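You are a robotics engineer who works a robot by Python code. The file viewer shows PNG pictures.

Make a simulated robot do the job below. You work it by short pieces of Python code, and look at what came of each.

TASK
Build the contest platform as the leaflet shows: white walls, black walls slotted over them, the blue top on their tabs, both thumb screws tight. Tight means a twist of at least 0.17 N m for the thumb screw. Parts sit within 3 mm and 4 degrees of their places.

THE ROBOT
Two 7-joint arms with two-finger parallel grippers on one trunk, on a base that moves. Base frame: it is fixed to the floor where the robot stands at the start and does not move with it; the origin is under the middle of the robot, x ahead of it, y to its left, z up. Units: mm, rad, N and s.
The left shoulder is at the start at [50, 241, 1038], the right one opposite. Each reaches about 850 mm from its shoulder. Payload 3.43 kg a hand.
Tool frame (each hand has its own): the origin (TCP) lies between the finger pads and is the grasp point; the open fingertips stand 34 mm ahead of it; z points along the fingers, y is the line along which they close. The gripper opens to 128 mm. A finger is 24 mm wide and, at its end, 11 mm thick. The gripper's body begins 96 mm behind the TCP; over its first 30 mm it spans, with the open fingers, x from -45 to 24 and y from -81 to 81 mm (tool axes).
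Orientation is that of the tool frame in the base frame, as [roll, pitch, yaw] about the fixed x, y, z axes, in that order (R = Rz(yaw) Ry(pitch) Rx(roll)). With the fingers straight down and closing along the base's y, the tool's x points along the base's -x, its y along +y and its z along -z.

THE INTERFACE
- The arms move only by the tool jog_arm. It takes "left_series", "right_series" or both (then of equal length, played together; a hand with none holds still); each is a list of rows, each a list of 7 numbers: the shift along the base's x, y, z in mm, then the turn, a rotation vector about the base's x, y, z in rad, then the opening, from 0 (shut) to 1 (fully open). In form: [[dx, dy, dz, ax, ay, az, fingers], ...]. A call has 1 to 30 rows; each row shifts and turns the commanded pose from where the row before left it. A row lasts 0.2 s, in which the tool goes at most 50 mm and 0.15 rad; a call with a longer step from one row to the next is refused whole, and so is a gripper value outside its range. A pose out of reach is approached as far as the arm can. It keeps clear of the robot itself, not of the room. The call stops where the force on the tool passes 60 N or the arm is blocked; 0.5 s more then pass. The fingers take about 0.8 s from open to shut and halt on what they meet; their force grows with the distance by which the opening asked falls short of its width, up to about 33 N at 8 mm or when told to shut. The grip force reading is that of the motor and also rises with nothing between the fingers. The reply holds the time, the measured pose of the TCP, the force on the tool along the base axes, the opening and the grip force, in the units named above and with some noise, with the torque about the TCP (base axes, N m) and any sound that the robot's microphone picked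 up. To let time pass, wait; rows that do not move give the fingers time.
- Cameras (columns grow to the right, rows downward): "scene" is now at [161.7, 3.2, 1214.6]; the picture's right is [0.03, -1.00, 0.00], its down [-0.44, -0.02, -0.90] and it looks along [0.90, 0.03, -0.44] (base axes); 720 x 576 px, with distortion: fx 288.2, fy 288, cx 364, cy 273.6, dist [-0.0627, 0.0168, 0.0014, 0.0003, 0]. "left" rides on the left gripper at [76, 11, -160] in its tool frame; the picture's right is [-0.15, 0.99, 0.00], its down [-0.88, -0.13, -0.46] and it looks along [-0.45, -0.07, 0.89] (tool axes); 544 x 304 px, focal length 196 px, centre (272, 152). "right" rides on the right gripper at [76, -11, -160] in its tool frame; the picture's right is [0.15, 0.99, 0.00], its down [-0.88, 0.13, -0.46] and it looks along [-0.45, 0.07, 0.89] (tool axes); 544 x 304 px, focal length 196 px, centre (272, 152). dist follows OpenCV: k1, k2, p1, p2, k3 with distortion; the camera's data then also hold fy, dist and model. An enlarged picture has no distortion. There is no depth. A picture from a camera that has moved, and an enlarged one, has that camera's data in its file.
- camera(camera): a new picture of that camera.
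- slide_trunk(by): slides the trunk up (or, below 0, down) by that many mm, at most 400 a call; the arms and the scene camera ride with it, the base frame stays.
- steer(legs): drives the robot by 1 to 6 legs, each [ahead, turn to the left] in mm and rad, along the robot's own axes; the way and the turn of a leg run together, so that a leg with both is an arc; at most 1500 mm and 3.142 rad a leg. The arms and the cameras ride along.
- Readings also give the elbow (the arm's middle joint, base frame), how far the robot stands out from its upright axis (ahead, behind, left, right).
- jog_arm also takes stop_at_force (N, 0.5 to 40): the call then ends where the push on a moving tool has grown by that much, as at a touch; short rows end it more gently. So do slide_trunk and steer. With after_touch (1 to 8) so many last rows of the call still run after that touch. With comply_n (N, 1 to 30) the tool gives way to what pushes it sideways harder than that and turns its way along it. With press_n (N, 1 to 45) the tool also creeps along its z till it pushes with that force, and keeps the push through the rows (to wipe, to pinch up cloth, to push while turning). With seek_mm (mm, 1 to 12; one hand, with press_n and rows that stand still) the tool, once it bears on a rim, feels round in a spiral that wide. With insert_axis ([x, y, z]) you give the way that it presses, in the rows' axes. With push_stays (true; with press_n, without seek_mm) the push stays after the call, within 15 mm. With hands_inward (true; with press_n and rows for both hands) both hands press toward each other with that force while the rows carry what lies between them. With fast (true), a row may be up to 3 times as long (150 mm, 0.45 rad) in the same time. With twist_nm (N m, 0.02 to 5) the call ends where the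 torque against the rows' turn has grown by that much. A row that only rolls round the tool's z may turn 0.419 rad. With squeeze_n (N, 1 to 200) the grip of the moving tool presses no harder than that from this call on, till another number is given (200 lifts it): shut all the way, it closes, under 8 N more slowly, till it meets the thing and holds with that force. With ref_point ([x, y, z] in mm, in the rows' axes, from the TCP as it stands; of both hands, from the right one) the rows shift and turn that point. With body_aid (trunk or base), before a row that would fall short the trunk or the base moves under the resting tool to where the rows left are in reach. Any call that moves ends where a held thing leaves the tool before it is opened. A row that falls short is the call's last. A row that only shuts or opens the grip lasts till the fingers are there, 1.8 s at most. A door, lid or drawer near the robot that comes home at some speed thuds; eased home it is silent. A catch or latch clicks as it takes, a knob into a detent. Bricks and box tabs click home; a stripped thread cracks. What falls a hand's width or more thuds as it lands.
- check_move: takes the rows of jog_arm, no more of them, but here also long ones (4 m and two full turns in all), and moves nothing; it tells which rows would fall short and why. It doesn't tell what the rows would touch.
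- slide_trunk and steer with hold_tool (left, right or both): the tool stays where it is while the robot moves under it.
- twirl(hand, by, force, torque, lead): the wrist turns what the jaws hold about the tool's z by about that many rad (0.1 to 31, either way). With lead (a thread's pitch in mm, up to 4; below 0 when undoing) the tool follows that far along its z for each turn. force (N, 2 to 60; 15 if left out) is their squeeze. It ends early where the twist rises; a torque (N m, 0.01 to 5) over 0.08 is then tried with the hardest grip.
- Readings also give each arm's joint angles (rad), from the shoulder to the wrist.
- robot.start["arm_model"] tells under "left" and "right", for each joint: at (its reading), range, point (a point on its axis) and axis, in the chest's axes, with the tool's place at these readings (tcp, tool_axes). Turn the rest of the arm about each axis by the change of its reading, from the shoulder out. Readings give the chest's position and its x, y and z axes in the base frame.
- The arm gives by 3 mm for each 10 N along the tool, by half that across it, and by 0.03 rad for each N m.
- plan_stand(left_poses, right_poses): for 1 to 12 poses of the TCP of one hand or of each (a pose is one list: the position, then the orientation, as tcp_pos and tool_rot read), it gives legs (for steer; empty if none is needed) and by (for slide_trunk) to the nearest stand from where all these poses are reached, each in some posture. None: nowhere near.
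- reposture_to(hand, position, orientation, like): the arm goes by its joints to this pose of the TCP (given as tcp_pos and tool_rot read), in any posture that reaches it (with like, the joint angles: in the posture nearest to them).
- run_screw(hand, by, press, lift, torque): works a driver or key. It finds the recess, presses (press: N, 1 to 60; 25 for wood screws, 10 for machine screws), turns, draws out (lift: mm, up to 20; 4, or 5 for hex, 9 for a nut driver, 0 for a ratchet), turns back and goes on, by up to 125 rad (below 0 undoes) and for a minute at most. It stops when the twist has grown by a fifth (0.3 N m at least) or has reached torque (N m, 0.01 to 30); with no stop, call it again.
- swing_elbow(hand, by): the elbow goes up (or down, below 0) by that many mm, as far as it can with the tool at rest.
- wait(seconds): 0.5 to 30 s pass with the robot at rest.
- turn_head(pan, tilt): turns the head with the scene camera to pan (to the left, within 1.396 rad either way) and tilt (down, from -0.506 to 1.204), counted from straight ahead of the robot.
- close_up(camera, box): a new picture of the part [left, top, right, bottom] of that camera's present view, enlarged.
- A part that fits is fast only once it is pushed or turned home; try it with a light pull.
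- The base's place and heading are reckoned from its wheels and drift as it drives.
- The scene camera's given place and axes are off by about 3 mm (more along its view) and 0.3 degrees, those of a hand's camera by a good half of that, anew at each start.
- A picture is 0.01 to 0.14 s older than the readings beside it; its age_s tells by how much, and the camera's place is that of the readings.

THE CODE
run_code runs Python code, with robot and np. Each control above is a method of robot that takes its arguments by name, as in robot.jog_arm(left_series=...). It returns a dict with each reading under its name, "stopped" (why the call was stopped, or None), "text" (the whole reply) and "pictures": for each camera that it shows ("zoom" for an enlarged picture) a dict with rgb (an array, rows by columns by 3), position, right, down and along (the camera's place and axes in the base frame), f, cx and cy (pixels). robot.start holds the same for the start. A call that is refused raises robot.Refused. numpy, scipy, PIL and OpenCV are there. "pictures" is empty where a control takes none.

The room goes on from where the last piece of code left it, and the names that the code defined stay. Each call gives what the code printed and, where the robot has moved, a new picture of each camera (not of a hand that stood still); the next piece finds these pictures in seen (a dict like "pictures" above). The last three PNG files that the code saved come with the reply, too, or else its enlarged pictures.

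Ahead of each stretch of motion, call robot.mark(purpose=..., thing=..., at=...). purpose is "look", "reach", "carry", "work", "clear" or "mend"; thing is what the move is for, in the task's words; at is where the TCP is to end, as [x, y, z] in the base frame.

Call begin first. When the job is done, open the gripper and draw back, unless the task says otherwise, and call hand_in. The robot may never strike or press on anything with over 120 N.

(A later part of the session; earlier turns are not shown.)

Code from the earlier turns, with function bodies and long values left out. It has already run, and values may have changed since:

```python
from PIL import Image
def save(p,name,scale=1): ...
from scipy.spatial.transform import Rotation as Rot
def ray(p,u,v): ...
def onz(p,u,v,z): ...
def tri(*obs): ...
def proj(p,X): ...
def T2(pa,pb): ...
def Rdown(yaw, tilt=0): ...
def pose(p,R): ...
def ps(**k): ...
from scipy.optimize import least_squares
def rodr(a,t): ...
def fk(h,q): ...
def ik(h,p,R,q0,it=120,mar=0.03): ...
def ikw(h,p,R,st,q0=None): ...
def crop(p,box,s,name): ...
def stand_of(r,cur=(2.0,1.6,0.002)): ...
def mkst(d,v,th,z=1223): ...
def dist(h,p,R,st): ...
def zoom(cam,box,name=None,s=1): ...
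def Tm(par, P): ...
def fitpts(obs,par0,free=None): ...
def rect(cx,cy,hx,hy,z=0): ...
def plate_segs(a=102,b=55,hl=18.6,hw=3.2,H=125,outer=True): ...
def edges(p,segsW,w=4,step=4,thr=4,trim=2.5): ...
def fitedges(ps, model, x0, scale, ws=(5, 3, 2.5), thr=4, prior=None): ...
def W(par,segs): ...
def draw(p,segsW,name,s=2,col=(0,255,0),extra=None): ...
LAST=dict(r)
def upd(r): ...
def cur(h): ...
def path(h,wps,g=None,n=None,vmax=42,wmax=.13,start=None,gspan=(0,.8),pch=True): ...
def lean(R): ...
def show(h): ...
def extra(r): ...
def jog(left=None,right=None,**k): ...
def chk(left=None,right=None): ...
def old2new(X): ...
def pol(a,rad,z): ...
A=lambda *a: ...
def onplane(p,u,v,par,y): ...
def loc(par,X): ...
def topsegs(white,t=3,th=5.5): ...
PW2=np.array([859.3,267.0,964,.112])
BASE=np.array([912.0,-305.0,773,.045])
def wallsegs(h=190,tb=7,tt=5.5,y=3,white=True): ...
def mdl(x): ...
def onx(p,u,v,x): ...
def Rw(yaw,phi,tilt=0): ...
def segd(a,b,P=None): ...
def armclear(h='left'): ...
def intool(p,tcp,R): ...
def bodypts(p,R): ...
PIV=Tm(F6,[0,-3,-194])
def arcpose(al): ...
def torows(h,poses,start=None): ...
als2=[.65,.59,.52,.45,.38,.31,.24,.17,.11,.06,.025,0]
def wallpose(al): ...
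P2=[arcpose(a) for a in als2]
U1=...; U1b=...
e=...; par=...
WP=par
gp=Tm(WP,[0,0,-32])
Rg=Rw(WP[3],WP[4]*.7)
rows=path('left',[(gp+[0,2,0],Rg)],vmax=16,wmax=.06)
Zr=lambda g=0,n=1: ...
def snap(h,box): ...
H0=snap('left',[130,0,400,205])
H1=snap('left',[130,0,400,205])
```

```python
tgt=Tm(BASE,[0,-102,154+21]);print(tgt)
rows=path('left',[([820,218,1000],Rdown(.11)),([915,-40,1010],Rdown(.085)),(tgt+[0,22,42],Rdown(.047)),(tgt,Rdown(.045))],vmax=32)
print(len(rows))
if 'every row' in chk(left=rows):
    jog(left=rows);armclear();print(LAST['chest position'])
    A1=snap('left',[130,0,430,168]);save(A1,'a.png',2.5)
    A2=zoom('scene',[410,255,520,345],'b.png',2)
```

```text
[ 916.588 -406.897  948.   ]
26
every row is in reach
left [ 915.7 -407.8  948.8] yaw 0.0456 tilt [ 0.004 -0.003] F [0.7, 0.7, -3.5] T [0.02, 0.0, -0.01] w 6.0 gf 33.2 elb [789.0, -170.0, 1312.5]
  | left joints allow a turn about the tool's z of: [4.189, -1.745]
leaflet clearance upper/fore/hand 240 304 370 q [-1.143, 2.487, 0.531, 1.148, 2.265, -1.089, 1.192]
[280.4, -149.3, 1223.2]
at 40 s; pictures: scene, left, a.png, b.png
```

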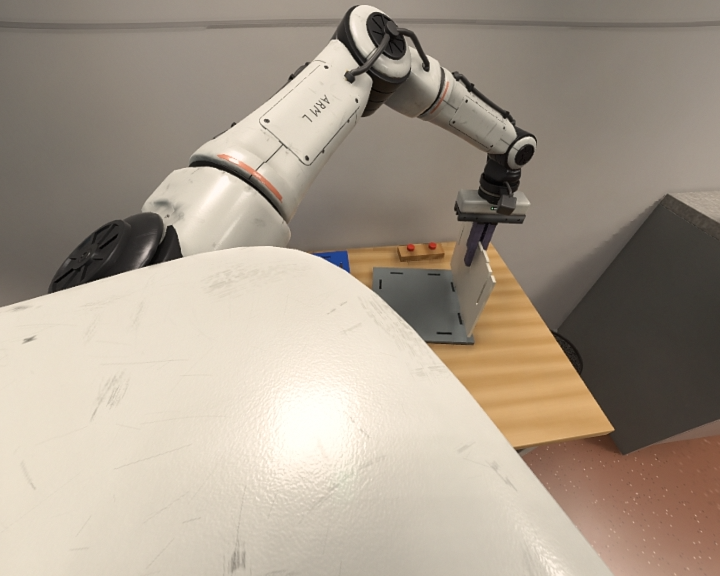

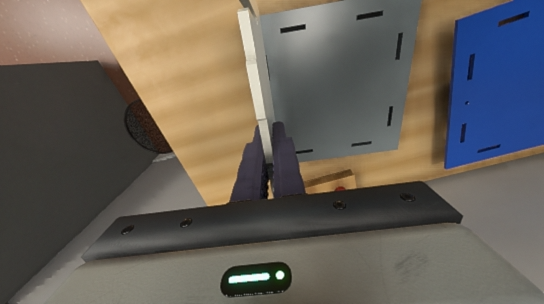

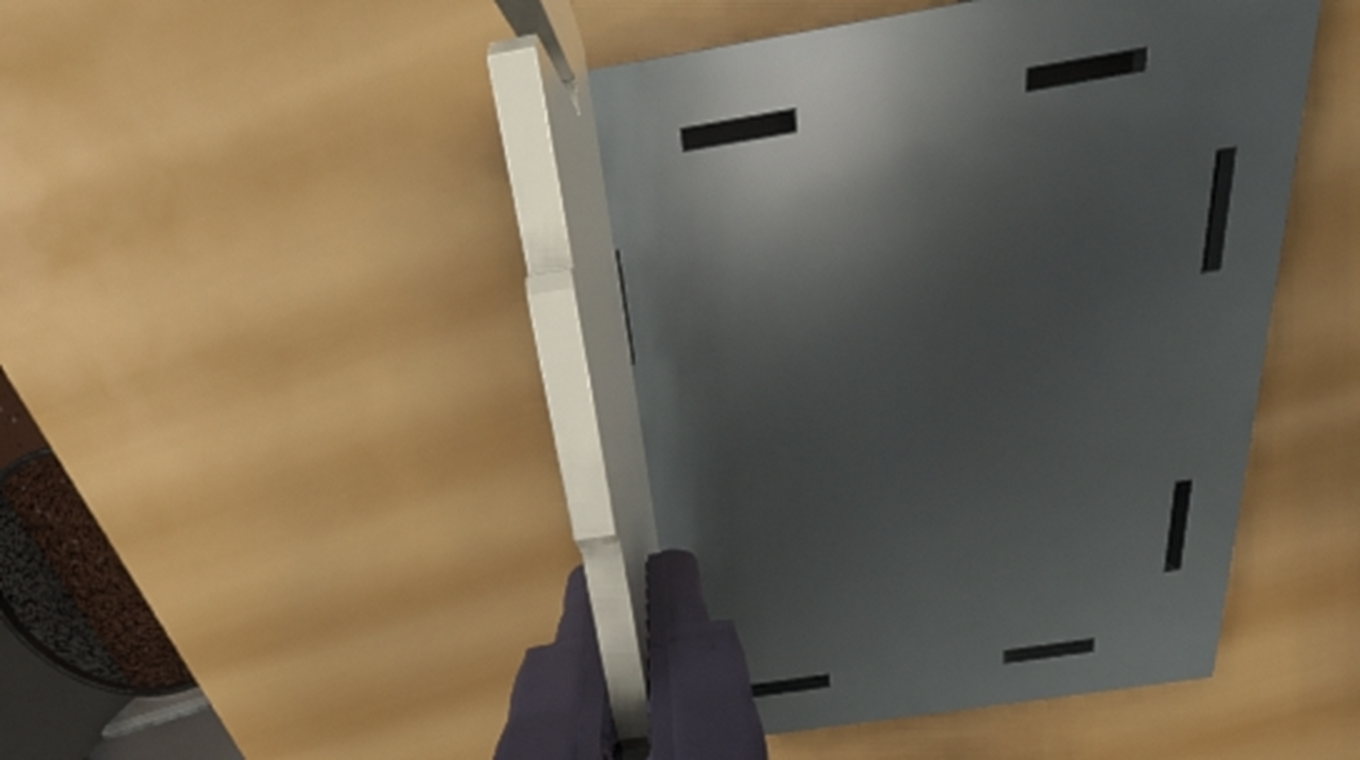

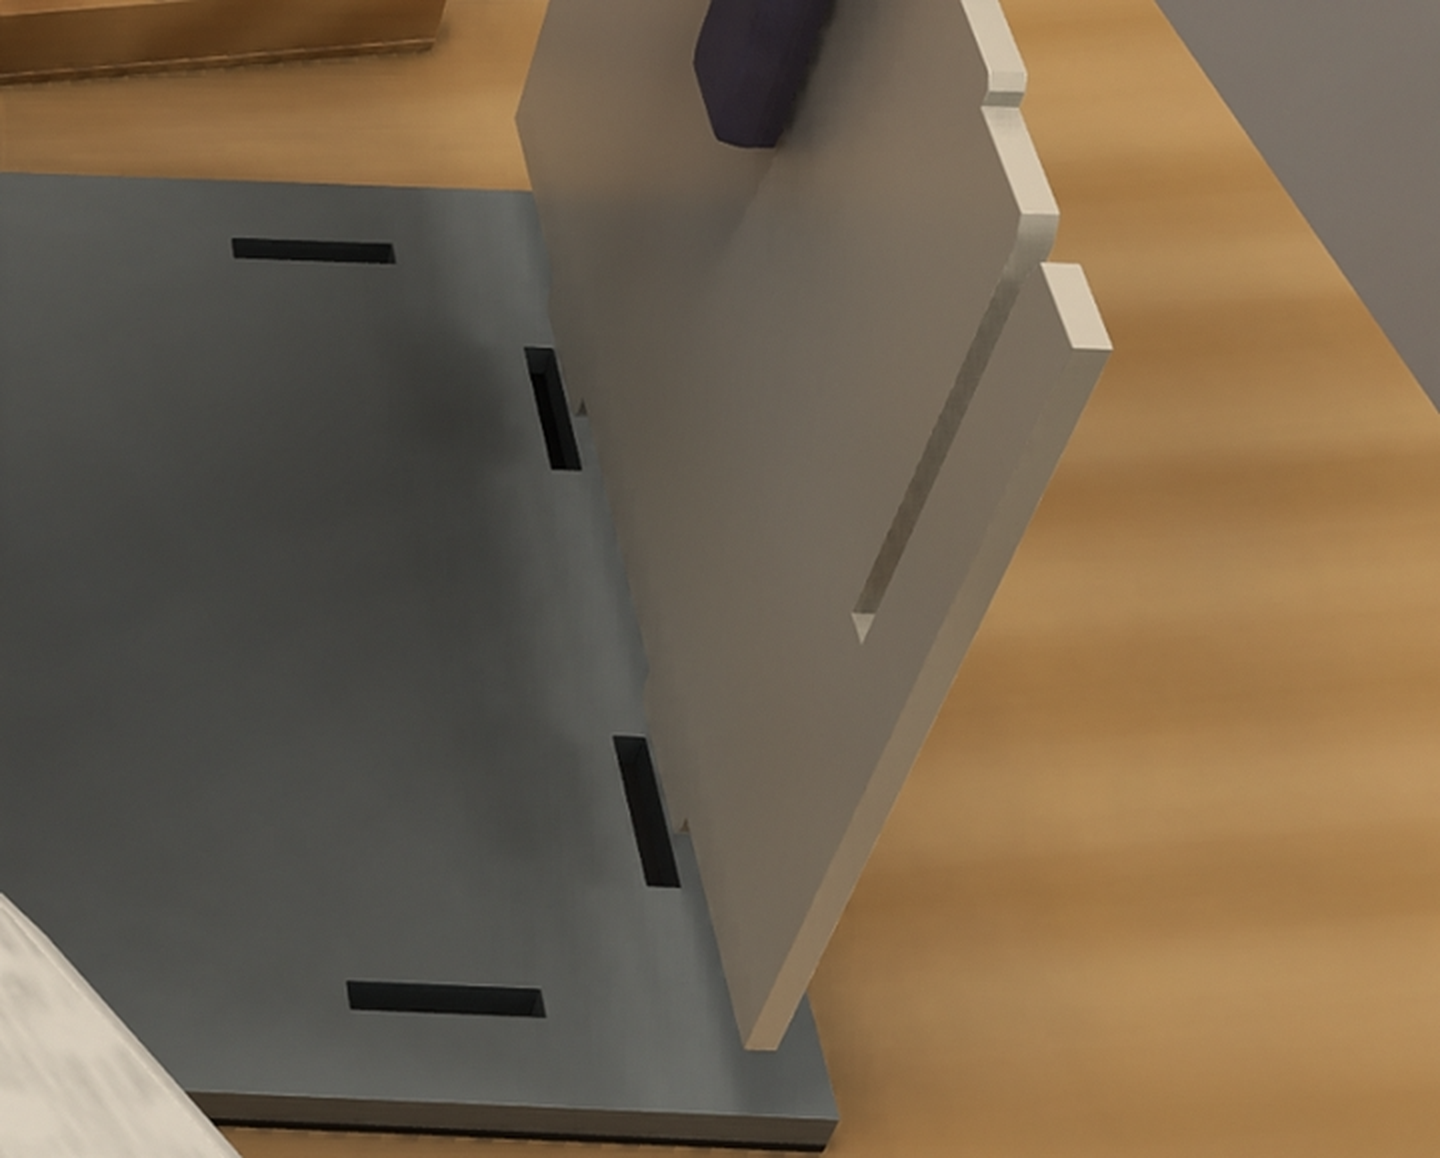

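```python
def inframe(p,par):
    R=Rot.from_euler('z',par[3])
    if len(par)>4:R=R*Rot.from_rotvec([par[4],par[5],0])
    return intool(p,np.array(par[:3]),R)
PSEG=plate_segs(hw=3.28)
def psub(names,outer=()):
    D=dict(Nl=(-102,55),Nr=(-102,-55),Fl=(102,55),Fr=(102,-55),Ln=(-55,102),Lf=(55,102),Rn=(-55,-102),Rf=(55,-102));s=[]
    for n in names.split():
        s+=rect(*D[n],*((3.28,18.6) if n[0] in 'NF' else (18.6,3.28)))
    return s+[((a[0],a[1],0),(b[0],b[1],0)) for a,b in outer]
SC=[1,1,1,.01,.01,.01]
sg=psub('Nl Nr Ln Lf Fl',[((-125,-95),(-125,20)),((-110,125),(125,125)),((125,125),(125,-60))])
bh,e,n=fitedges([A1],lambda x:W(x,sg),list(BASE)+[0,0],SC,ws=(6,3,2));print('hand',bh,np.round(bh[3:],4),e,n)
sg=psub('Nr Rn Rf Fr',[((-125,-125),(-125,-35)),((125,10),(125,-105)),((-125,-125),(-105,-125))])
bs,e,n=fitedges([A2],lambda x:W(x,sg),[909.04,-302.75,776.64,.04,.004,-.003],SC,ws=(3,2),prior=[9,9,9,1,.001,.001]);print('scene',bs,np.round(bs[3:],4),e,n)
a1=inframe(A1,bh);a2=inframe(A2,bs)
B=lambda *a:np.array(a,float)/2
ob=[(a2,[(-125,3,-186),(-125,-3,-186),(-125,3,0),(-125,-3,0),(125,3,-186),(-107.3,3,0),(-96.7,3,0),(-98.7,3,-93)],B((745,1049),(777,1050),(1073,348),(1112,349),(515,118),(1041,262),(1021,213),(851,613)))]
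par,e=fitpts(ob,[0,-102,207,0,0,0]);print(par,np.round(par[3:],4),e)
sg=[((-125,3,-186),(-125,3,0)),((-125,-3,-186),(-125,-3,0)),((-125,3,-186),(-125,-3,-186)),((-125,3,0),(-125,-3,0)),((-125,3,-186),(-74,3,-186)),((-25,3,-186),(35,3,-186)),((85,3,-186),(125,3,-186)),((125,3,-186),(125,3,-140)),((-125,3,0),(-107.3,3,0)),((-125,-3,0),(-107.3,-3,0)),((-96.7,3,0),(-73,3,0)),((-96.7,-3,0),(-73,-3,0))]
par,e,n=fitedges([a2],lambda x:W(x,sg),par,SC,ws=(2.5,2),thr=2);print(par,np.round(par[3:],4),e,n)
print('tabs',Tm(par,[(-55,0,-194),(55,0,-194)]))
draw(a1,W(par,wallsegs(186,8,5.6)),'a.png',2.5,extra=np.array(PSEG,float))
t=loc(bh,A1['tcp']);print('tcp in plate',t)
A3=snap('left',[225,25,315,95]);save(A3,'b.png',2.5)
```

```text
hand [ 912.523 -304.791  769.901    0.051   -0.002    0.001] [ 0.051 -0.002  0.001] 0.11390586333306452 261
scene [ 908.697 -302.694  777.118    0.04     0.004   -0.003] [ 0.04   0.004 -0.003] 0.09232792335948564 318
[  -1.184 -103.113  210.085    0.003   -0.      -0.   ] [ 0.004 -0.001 -0.   ] 0.39660245182729137
[  -1.384 -102.89   210.392    0.003   -0.       0.002] [ 0.003 -0.     0.002] 0.16774732724625113 292
tabs [[ -56.694 -103.134   16.48 ]
 [  53.305 -102.812   16.304]]
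tcp in plate [  -2.085 -103.037  178.899]
at 40 s; pictures: a.png, b.png
```

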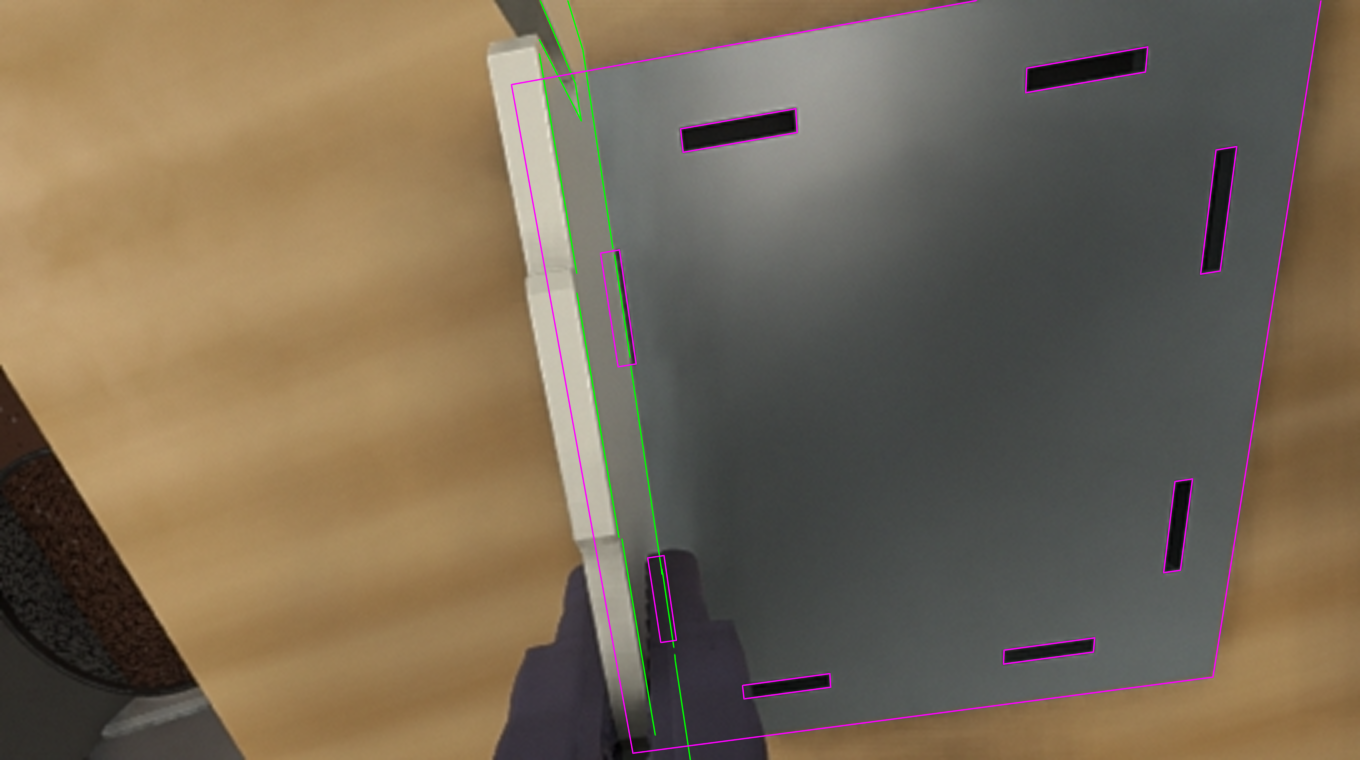

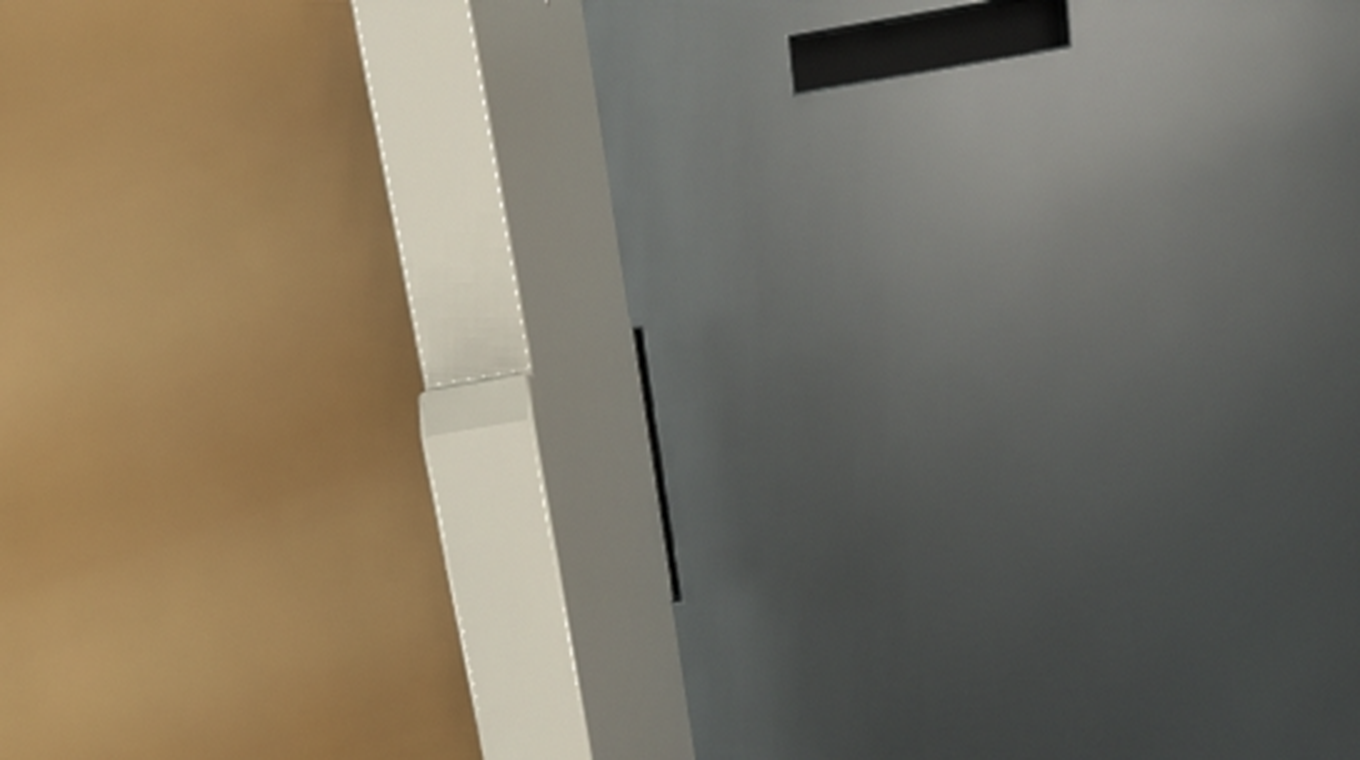

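```python
def fitmulti(items,x0,free=None,ws=(3,2),thr=2,prior=None):
    x0=np.array(x0,float);free=list(range(len(x0))) if free is None else free;x=x0.copy()
    for w in ws:
        E=[]
        for p,sg in items:
            e=edges(p,W(x,sg),w,thr=thr)
            if e:E.append((p,sg,np.array([k for k,_ in e]),np.array([q for _,q in e])))
        def res(y):
            z=x.copy();z[free]=y;o=[]
            for p,sg,K,Q in E:
                s=W(z,sg);a=proj(p,s[:,0])[K];b=proj(p,s[:,1])[K];t=b-a;t/=np.linalg.norm(t,axis=1)[:,None]
                o.append((Q-a)[:,0]*-t[:,1]+(Q-a)[:,1]*t[:,0])
            if prior is not None:o.append(((z-x0)/np.array(prior))[free])
            return np.concatenate(o)
        s=least_squares(res,x[free],x_scale=np.array(SC)[free],loss='cauchy',f_scale=.4);x[free]=s.x
    return x,round(float(np.median(np.abs(s.fun))),3),len(s.fun)
sgS=sg
sgH=[((-96.7,y,0),(-73,y,0)) for y in(-3,3)]+[((-71,y,5.6),(-39,y,5.6)) for y in(-3,3)]+[((-34,y,0),(-16,y,0)) for y in(-3,3)]+[((-125,3,-186),(-75,3,-186)),((-71,3,-194),(-39,3,-194)),((-35,3,-186),(25,3,-186)),((-96.7,-3,0),(-96.7,3,0))]
sgH3=[((-100,3,-186),(-75,3,-186)),((-71,3,-194),(-39,3,-194))]
pH=psub('Nl Nr Ln Lf Fl',[((-125,-95),(-125,20)),((-110,125),(125,125)),((125,125),(125,-60))])
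par,e,n=fitmulti([(a2,sgS),(a1,sgH),(inframe(A3,bh),sgH3)],par);print(par,np.round(par[3:],4),e,n);TB=Tm(par,[(-55,0,-194),(55,0,-194)]);print(TB)
Rb=Rot.from_euler('z',.047)
d=Rb.apply([-TB[:,0].mean(),-102-TB[:,1].mean(),0]);print(d)
p_before=cur('left')[0]
jog(left=[[d[0]*.6,d[1]*.6,-6,0,0,-par[3]*.5,0],[d[0]*.4,d[1]*.4,-5.5,0,0,-par[3]*.5,0],[0,0,-2.5,0,0,0,0]]+Zr(0,2))
def measR(guess):
    global bh,a1,a2,A1,A2,A3
    A1=snap('left',[130,0,430,168]);A2=zoom('scene',[410,255,520,345]);A3=snap('left',[225,25,315,95])
    bh,e,n=fitmulti([(A1,pH)],bh,ws=(4,2),thr=4);print('hand',bh,e,n)
    b2,e,n=fitmulti([(A2,psub('Nr Fr',[((-125,-125),(-125,-35)),((125,10),(125,-95))]))],bs,free=[0,1],ws=(3,2),thr=4);print('scene',b2,e,n)
    a1=inframe(A1,bh);a2=inframe(A2,b2)
    par,e,n=fitmulti([(a2,sgS),(a1,sgH),(inframe(A3,bh),sgH3)],guess,ws=(4,3,2));print(par,np.round(par[3:],4),e,n);print(Tm(par,[(-55,0,-194),(55,0,-194)]))
    draw(a2,W(par,sgS),'a.png',2);save(A3,'b.png',2)
    return par
par=measR([0,-102,par[2]-14,0,0,0])
```

```text
[  -0.977 -103.234  209.519    0.002    0.003    0.006] [0.002 0.003 0.006] 0.157 483
[[ -57.18  -102.859   15.865]
 [  52.817 -102.602   15.183]]
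[2.145 0.832 0.   ]
left [ 918.7 -408.1  934.7] yaw 0.0376 tilt [0.004 0.   ] F [0.1, 0.9, -2.6] T [0.01, 0.01, -0.01] w 6.0 gf 33.9 elb [788.2, -174.7, 1307.0]
  | left_mean force: [0.19, 0.14, -3.44]
  | right_mean force: [0.21, 0.11, -0.47]
  | left joints allow a turn about the tool's z of: [4.014, -1.92]
hand [ 913.996 -306.228  771.62     0.048   -0.002    0.001] 0.118 257
scene [ 908.655 -302.624  777.118    0.04     0.004   -0.003] 0.089 213
[   1.637 -102.562  196.776   -0.006    0.003    0.003] [-0.006  0.003  0.003] 0.122 437
[[ -53.861 -101.552    2.921]
 [  56.136 -102.23     2.635]]
at 41 s; pictures: scene, left, a.png, b.png
```

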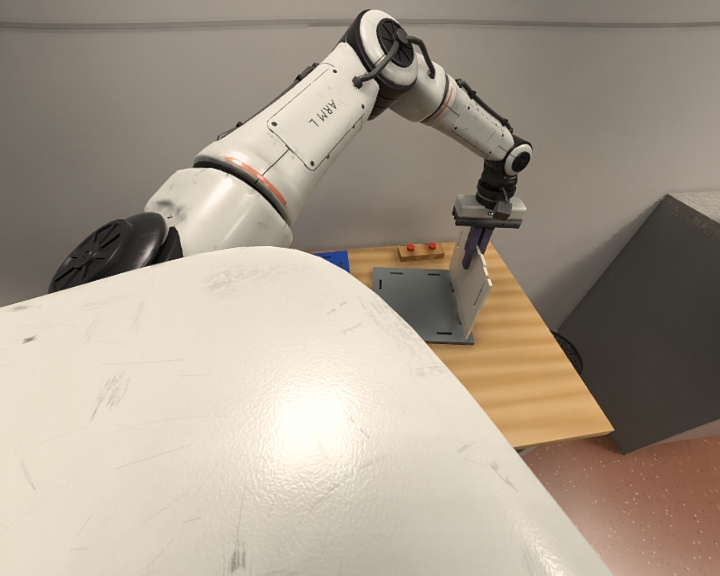

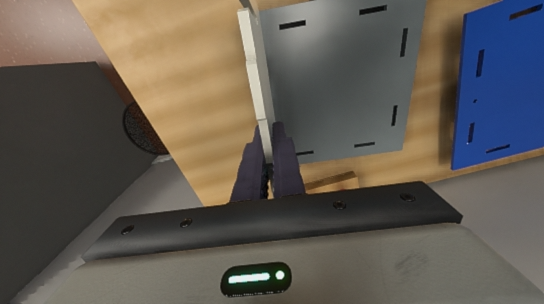

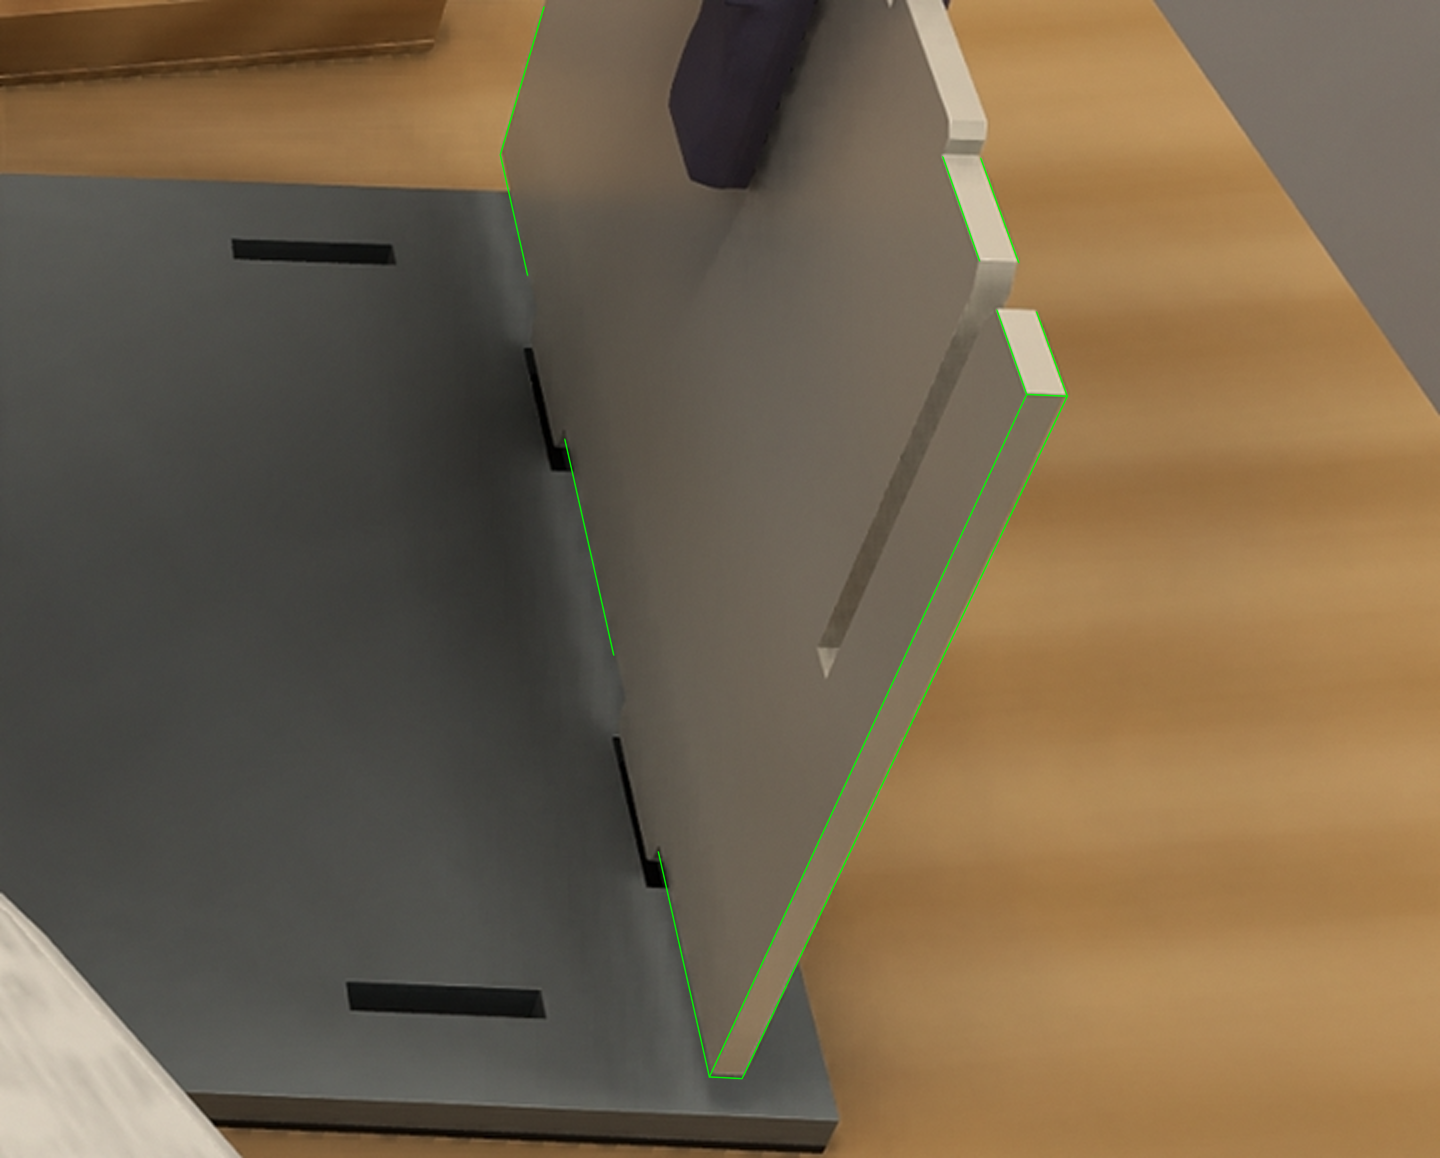

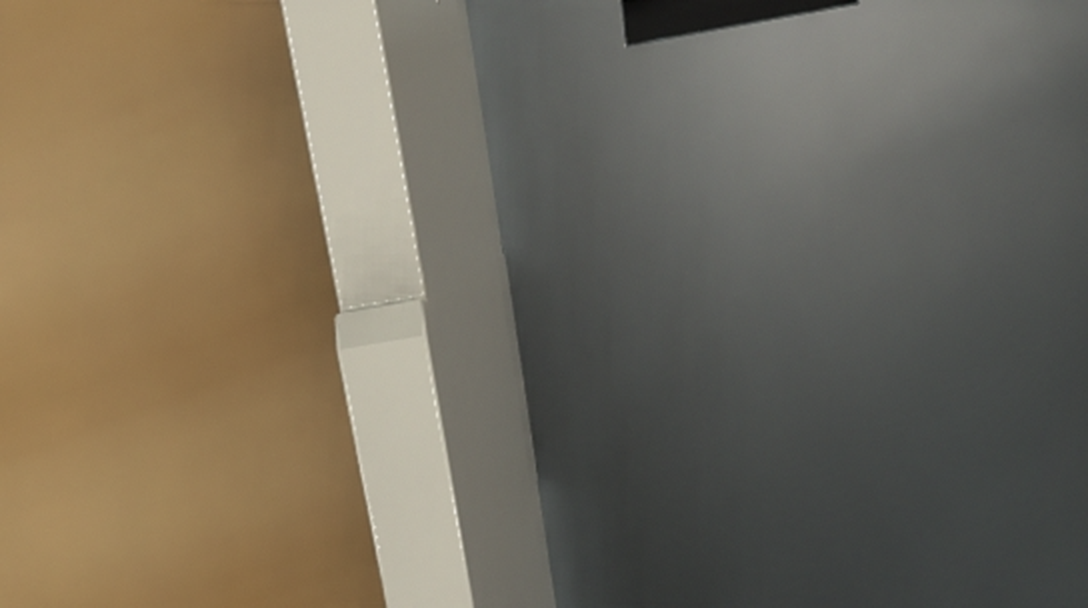

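```python
rows=[[-.9,-.15,-1,0,0,.004,0]]+[[0,0,-1.5,0,0,0,0]]*8
jog(left=rows,stop_at_force=6)
z=cur('left')[0][2]
par=measR([0,-102,par[2]+z-934.7,0,0,0])
```

```text
left [ 916.6 -406.8  923.6] yaw 0.0456 tilt [ 0.004 -0.002] F [-0.4, 0.1, -2.8] T [0.03, -0.05, 0.04] w 6.0 gf 32.4 elb [781.8, -184.5, 1310.6]
  | left joints allow a turn about the tool's z of: [4.014, -1.745]
hand [ 913.486 -305.798  769.994    0.048   -0.004    0.002] 0.121 236
scene [ 908.691 -302.718  777.118    0.04     0.004   -0.003] 0.093 213
[   0.051 -102.676  185.22     0.002    0.002   -0.   ] [ 0.002  0.002 -0.   ] 0.242 528
[[ -54.916 -102.369   -8.789]
 [  55.084 -102.104   -8.769]]
at 43 s; pictures: scene, left, a.png, b.png
```

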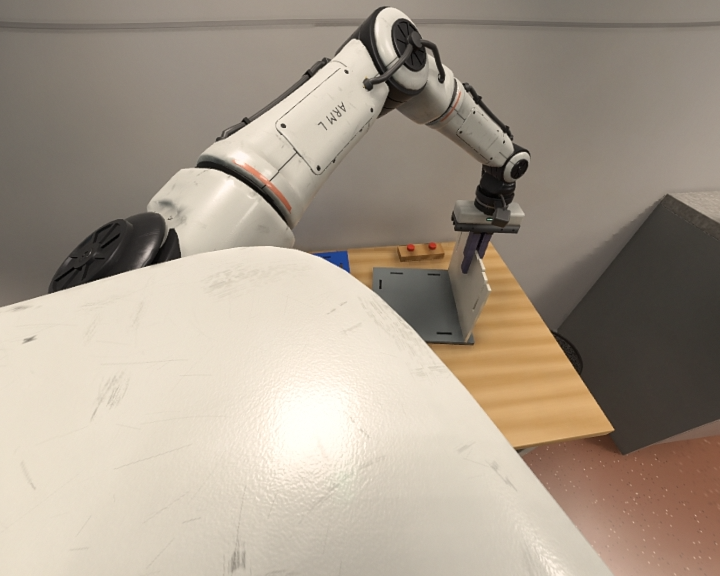

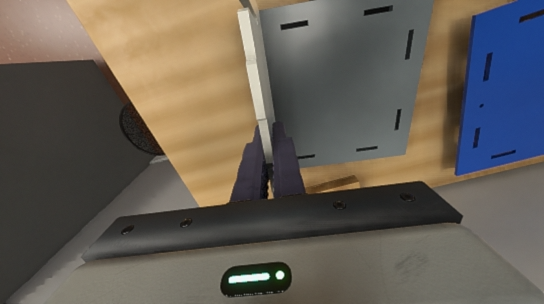

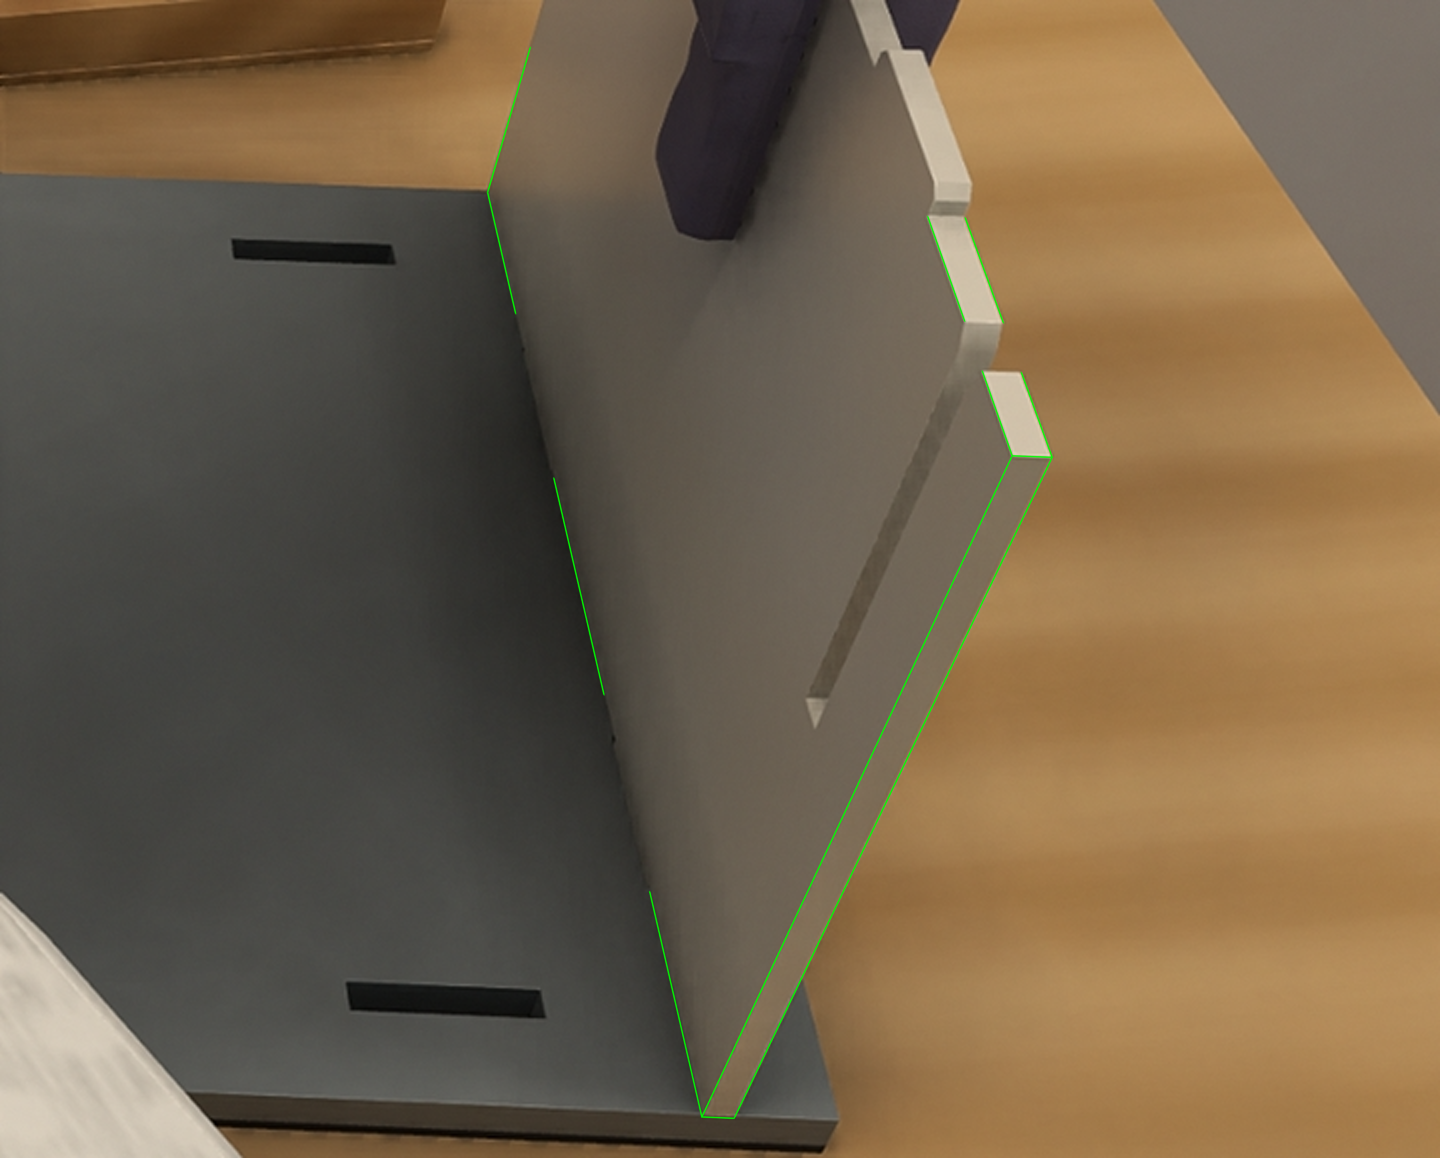

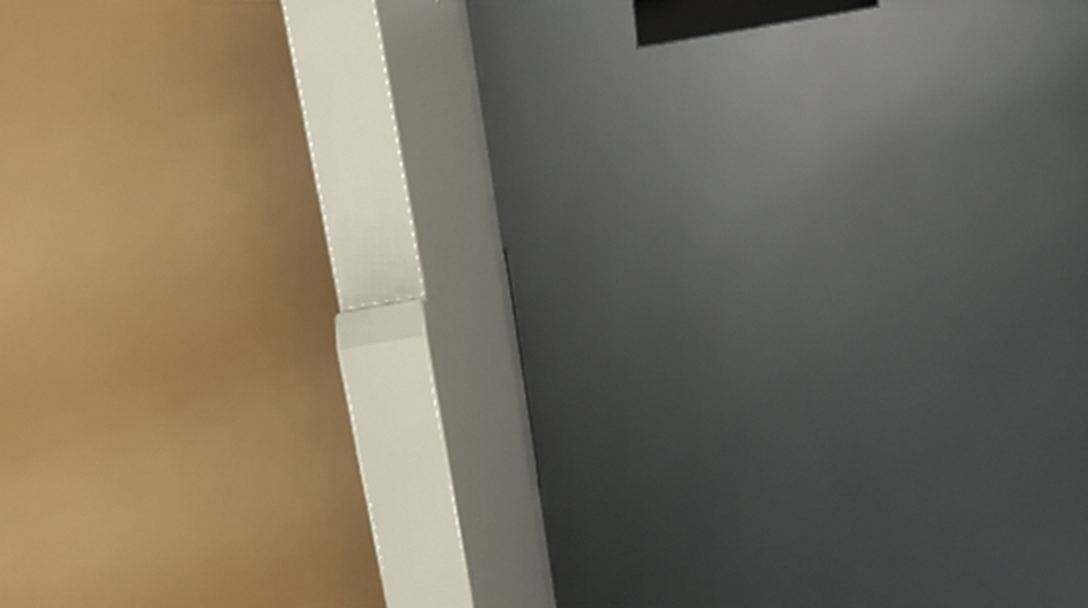

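```python
robot.mark(purpose='work',thing='white wall (press home)',at=[916.6,-406.8,922.5])
jog(left=[[0,0,-1.2,0,0,0,0]]*4,stop_at_force=7)
SEAT_R=cur('left')
robot.mark(purpose='clear',thing='white wall',at=[916.6,-406.8,1020])
jog(left=Zr(34/128,2))
p0=cur('left')[0]
PW1=np.array([*Tm(PW2,[0,116,0]),.112]);print(PW1)
up=path('left',[(p0+[0,0,95],Rdown(.046))],vmax=35)
tg=Tm(PW1,[0,-3,60])
rows=path('left',[(p0+[0,0,92],Rdown(.046)),(p0+[10,40,120],Rdown(.046)),([955,-60,1060],Rdown(.08)),(tg+[10,-35,15],Rw(.112,.03)),(tg,Rw(.112,.04))],vmax=44)
print(len(rows));chk(left=rows)
par=measR([0,-102,186,0,0,0])
```

```text
left [ 917.7 -405.9  923.5] yaw 0.0446 tilt [-0.001 -0.001] F [-0.8, -0.6, -2.1] T [-0.02, -0.12, 0.01] w 6.0 gf 32.9 elb [781.2, -183.9, 1312.2]
STOPPED stopped in row 4 (left hand): the force on the tool changed by as much as was asked; the commanded pose now lies on the row's line, as far along as the tool got
  | left joints allow a turn about the tool's z of: [4.014, -1.745]
  | stopped in row 4 (left hand): the force on the tool changed by as much as was asked; the commanded pose now lies on the row's line, as far along as the tool got
left [ 917.8 -406.   923.6] yaw 0.0486 tilt [ 0.001 -0.004] F [0.6, 0.5, -0.2] T [-0.02, 0.0, 0.02] w 33.9 gf 0.1 elb [781.2, -183.9, 1312.2]
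  | left_mean force: [-0.25, 0.01, -0.35]
  | right_mean force: [-0.01, 0.08, -0.14]
  | left joints allow a turn about the tool's z of: [4.014, -1.745]
[846.335 382.273 964.      0.112]
23
every row is in reach
hand [ 913.472 -305.488  771.163    0.05    -0.002    0.001] 0.117 235
scene [ 908.617 -302.676  777.118    0.04     0.004   -0.003] 0.1 213
[   1.139 -100.392  185.643   -0.001   -0.01     0.009] [-0.001 -0.01   0.009] 0.139 335
[[ -55.598 -102.245   -7.847]
 [  54.398 -102.309   -8.833]]
at 45 s; pictures: scene, left, a.png, b.png
```

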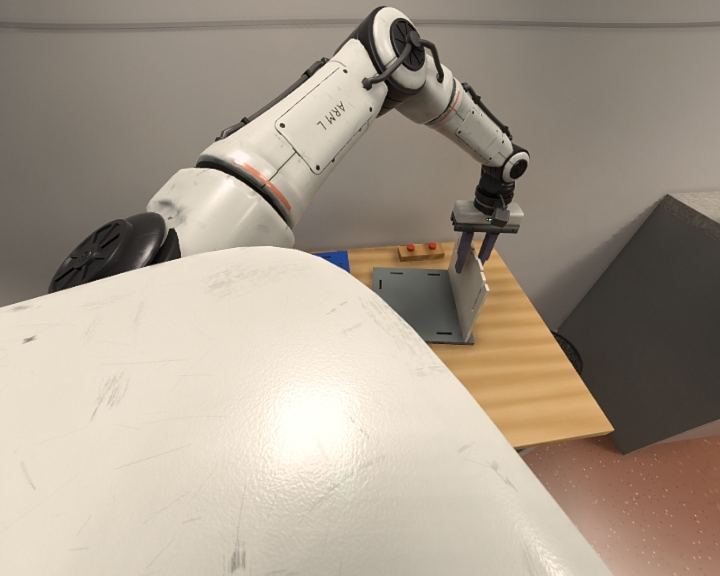

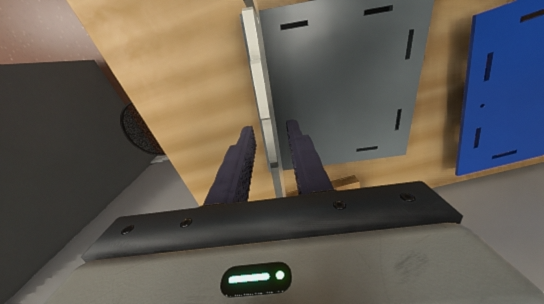

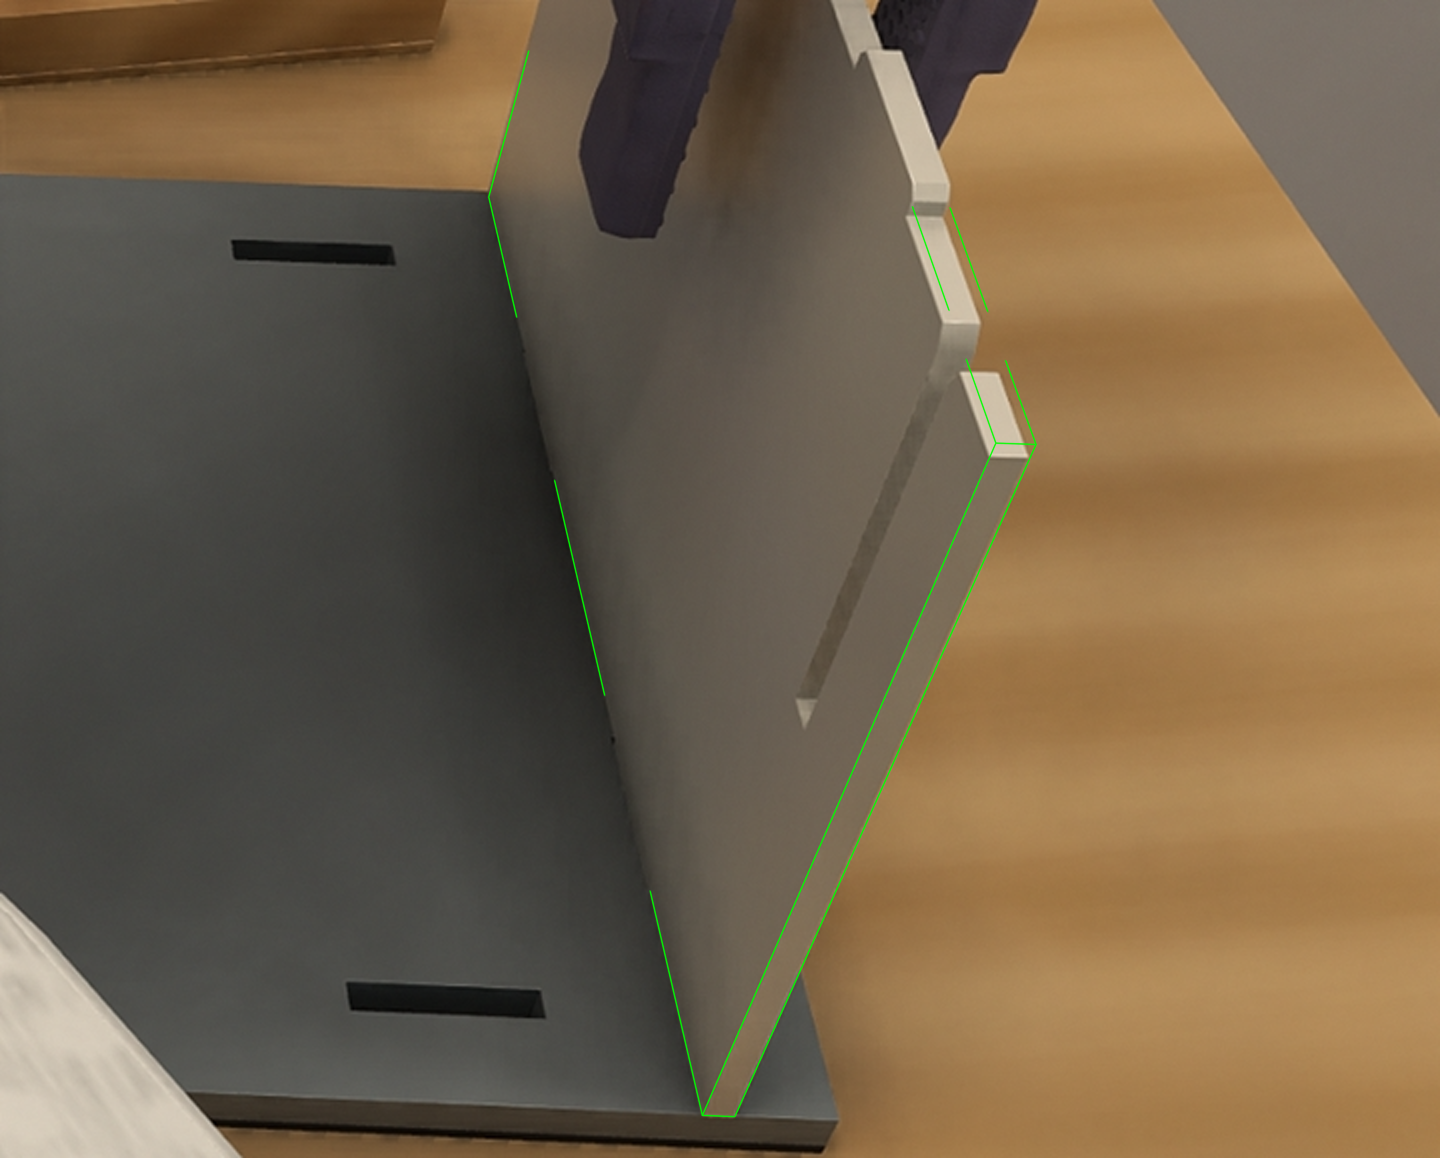

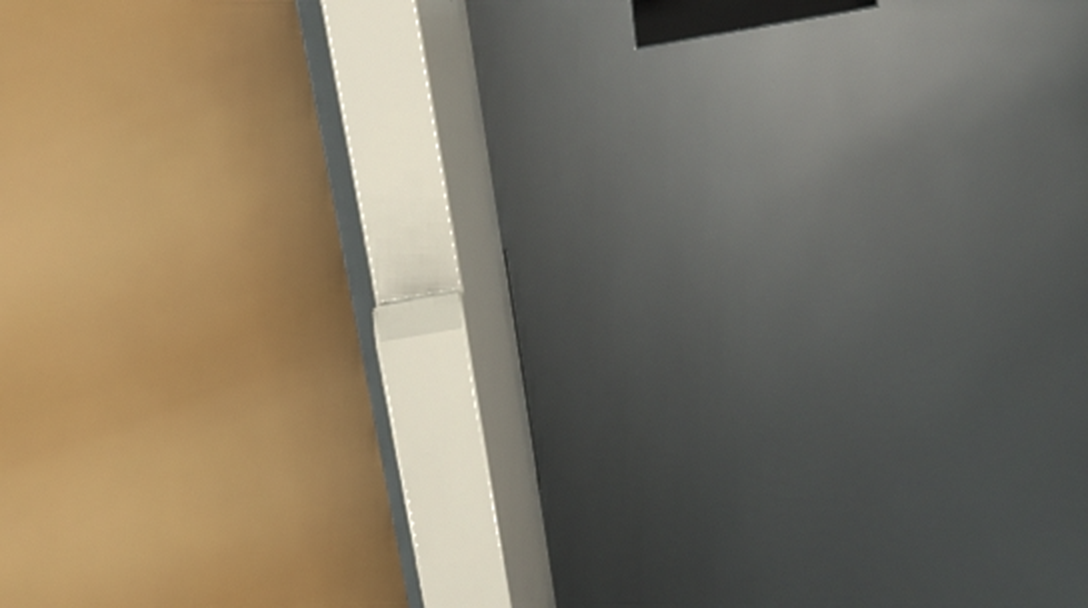

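```python
robot.mark(purpose='reach',thing='second white wall',at=[float(v) for v in Tm(PW1,[0,1,-32])])
jog(left=rows);armclear()
w=snap('left',[170,0,400,200]);w1=snap('left',[200,0,380,100])
draw(w,W(PW1,topsegs(1)),'a.png',2.5,extra=W([*Tm(PW1,[0,58,0]),.112],topsegs(0)))
save(w1,'b.png',2.5)
A2=zoom('scene',[410,255,520,345]);a2=inframe(A2,bs)
draw(a2,W([0,-99,186,0,-.016,0],sgS),'c.png',1.5)
```

```text
left [ 845.9  378.4 1023.2] yaw 0.1124 tilt [0.036 0.008] F [0.4, 0.9, 0.1] T [0.03, -0.05, 0.0] w 33.9 gf 0.0 elb [590.3, 224.9, 1314.0]
  | left joints allow a turn about the tool's z of: [2.618, -3.665]
leaflet clearance upper/fore/hand 256 275 253 q [1.14, 2.416, -1.745, 1.03, 2.061, -1.349, -0.342]
at 50 s; pictures: scene, left, a.png, b.png, c.png
```

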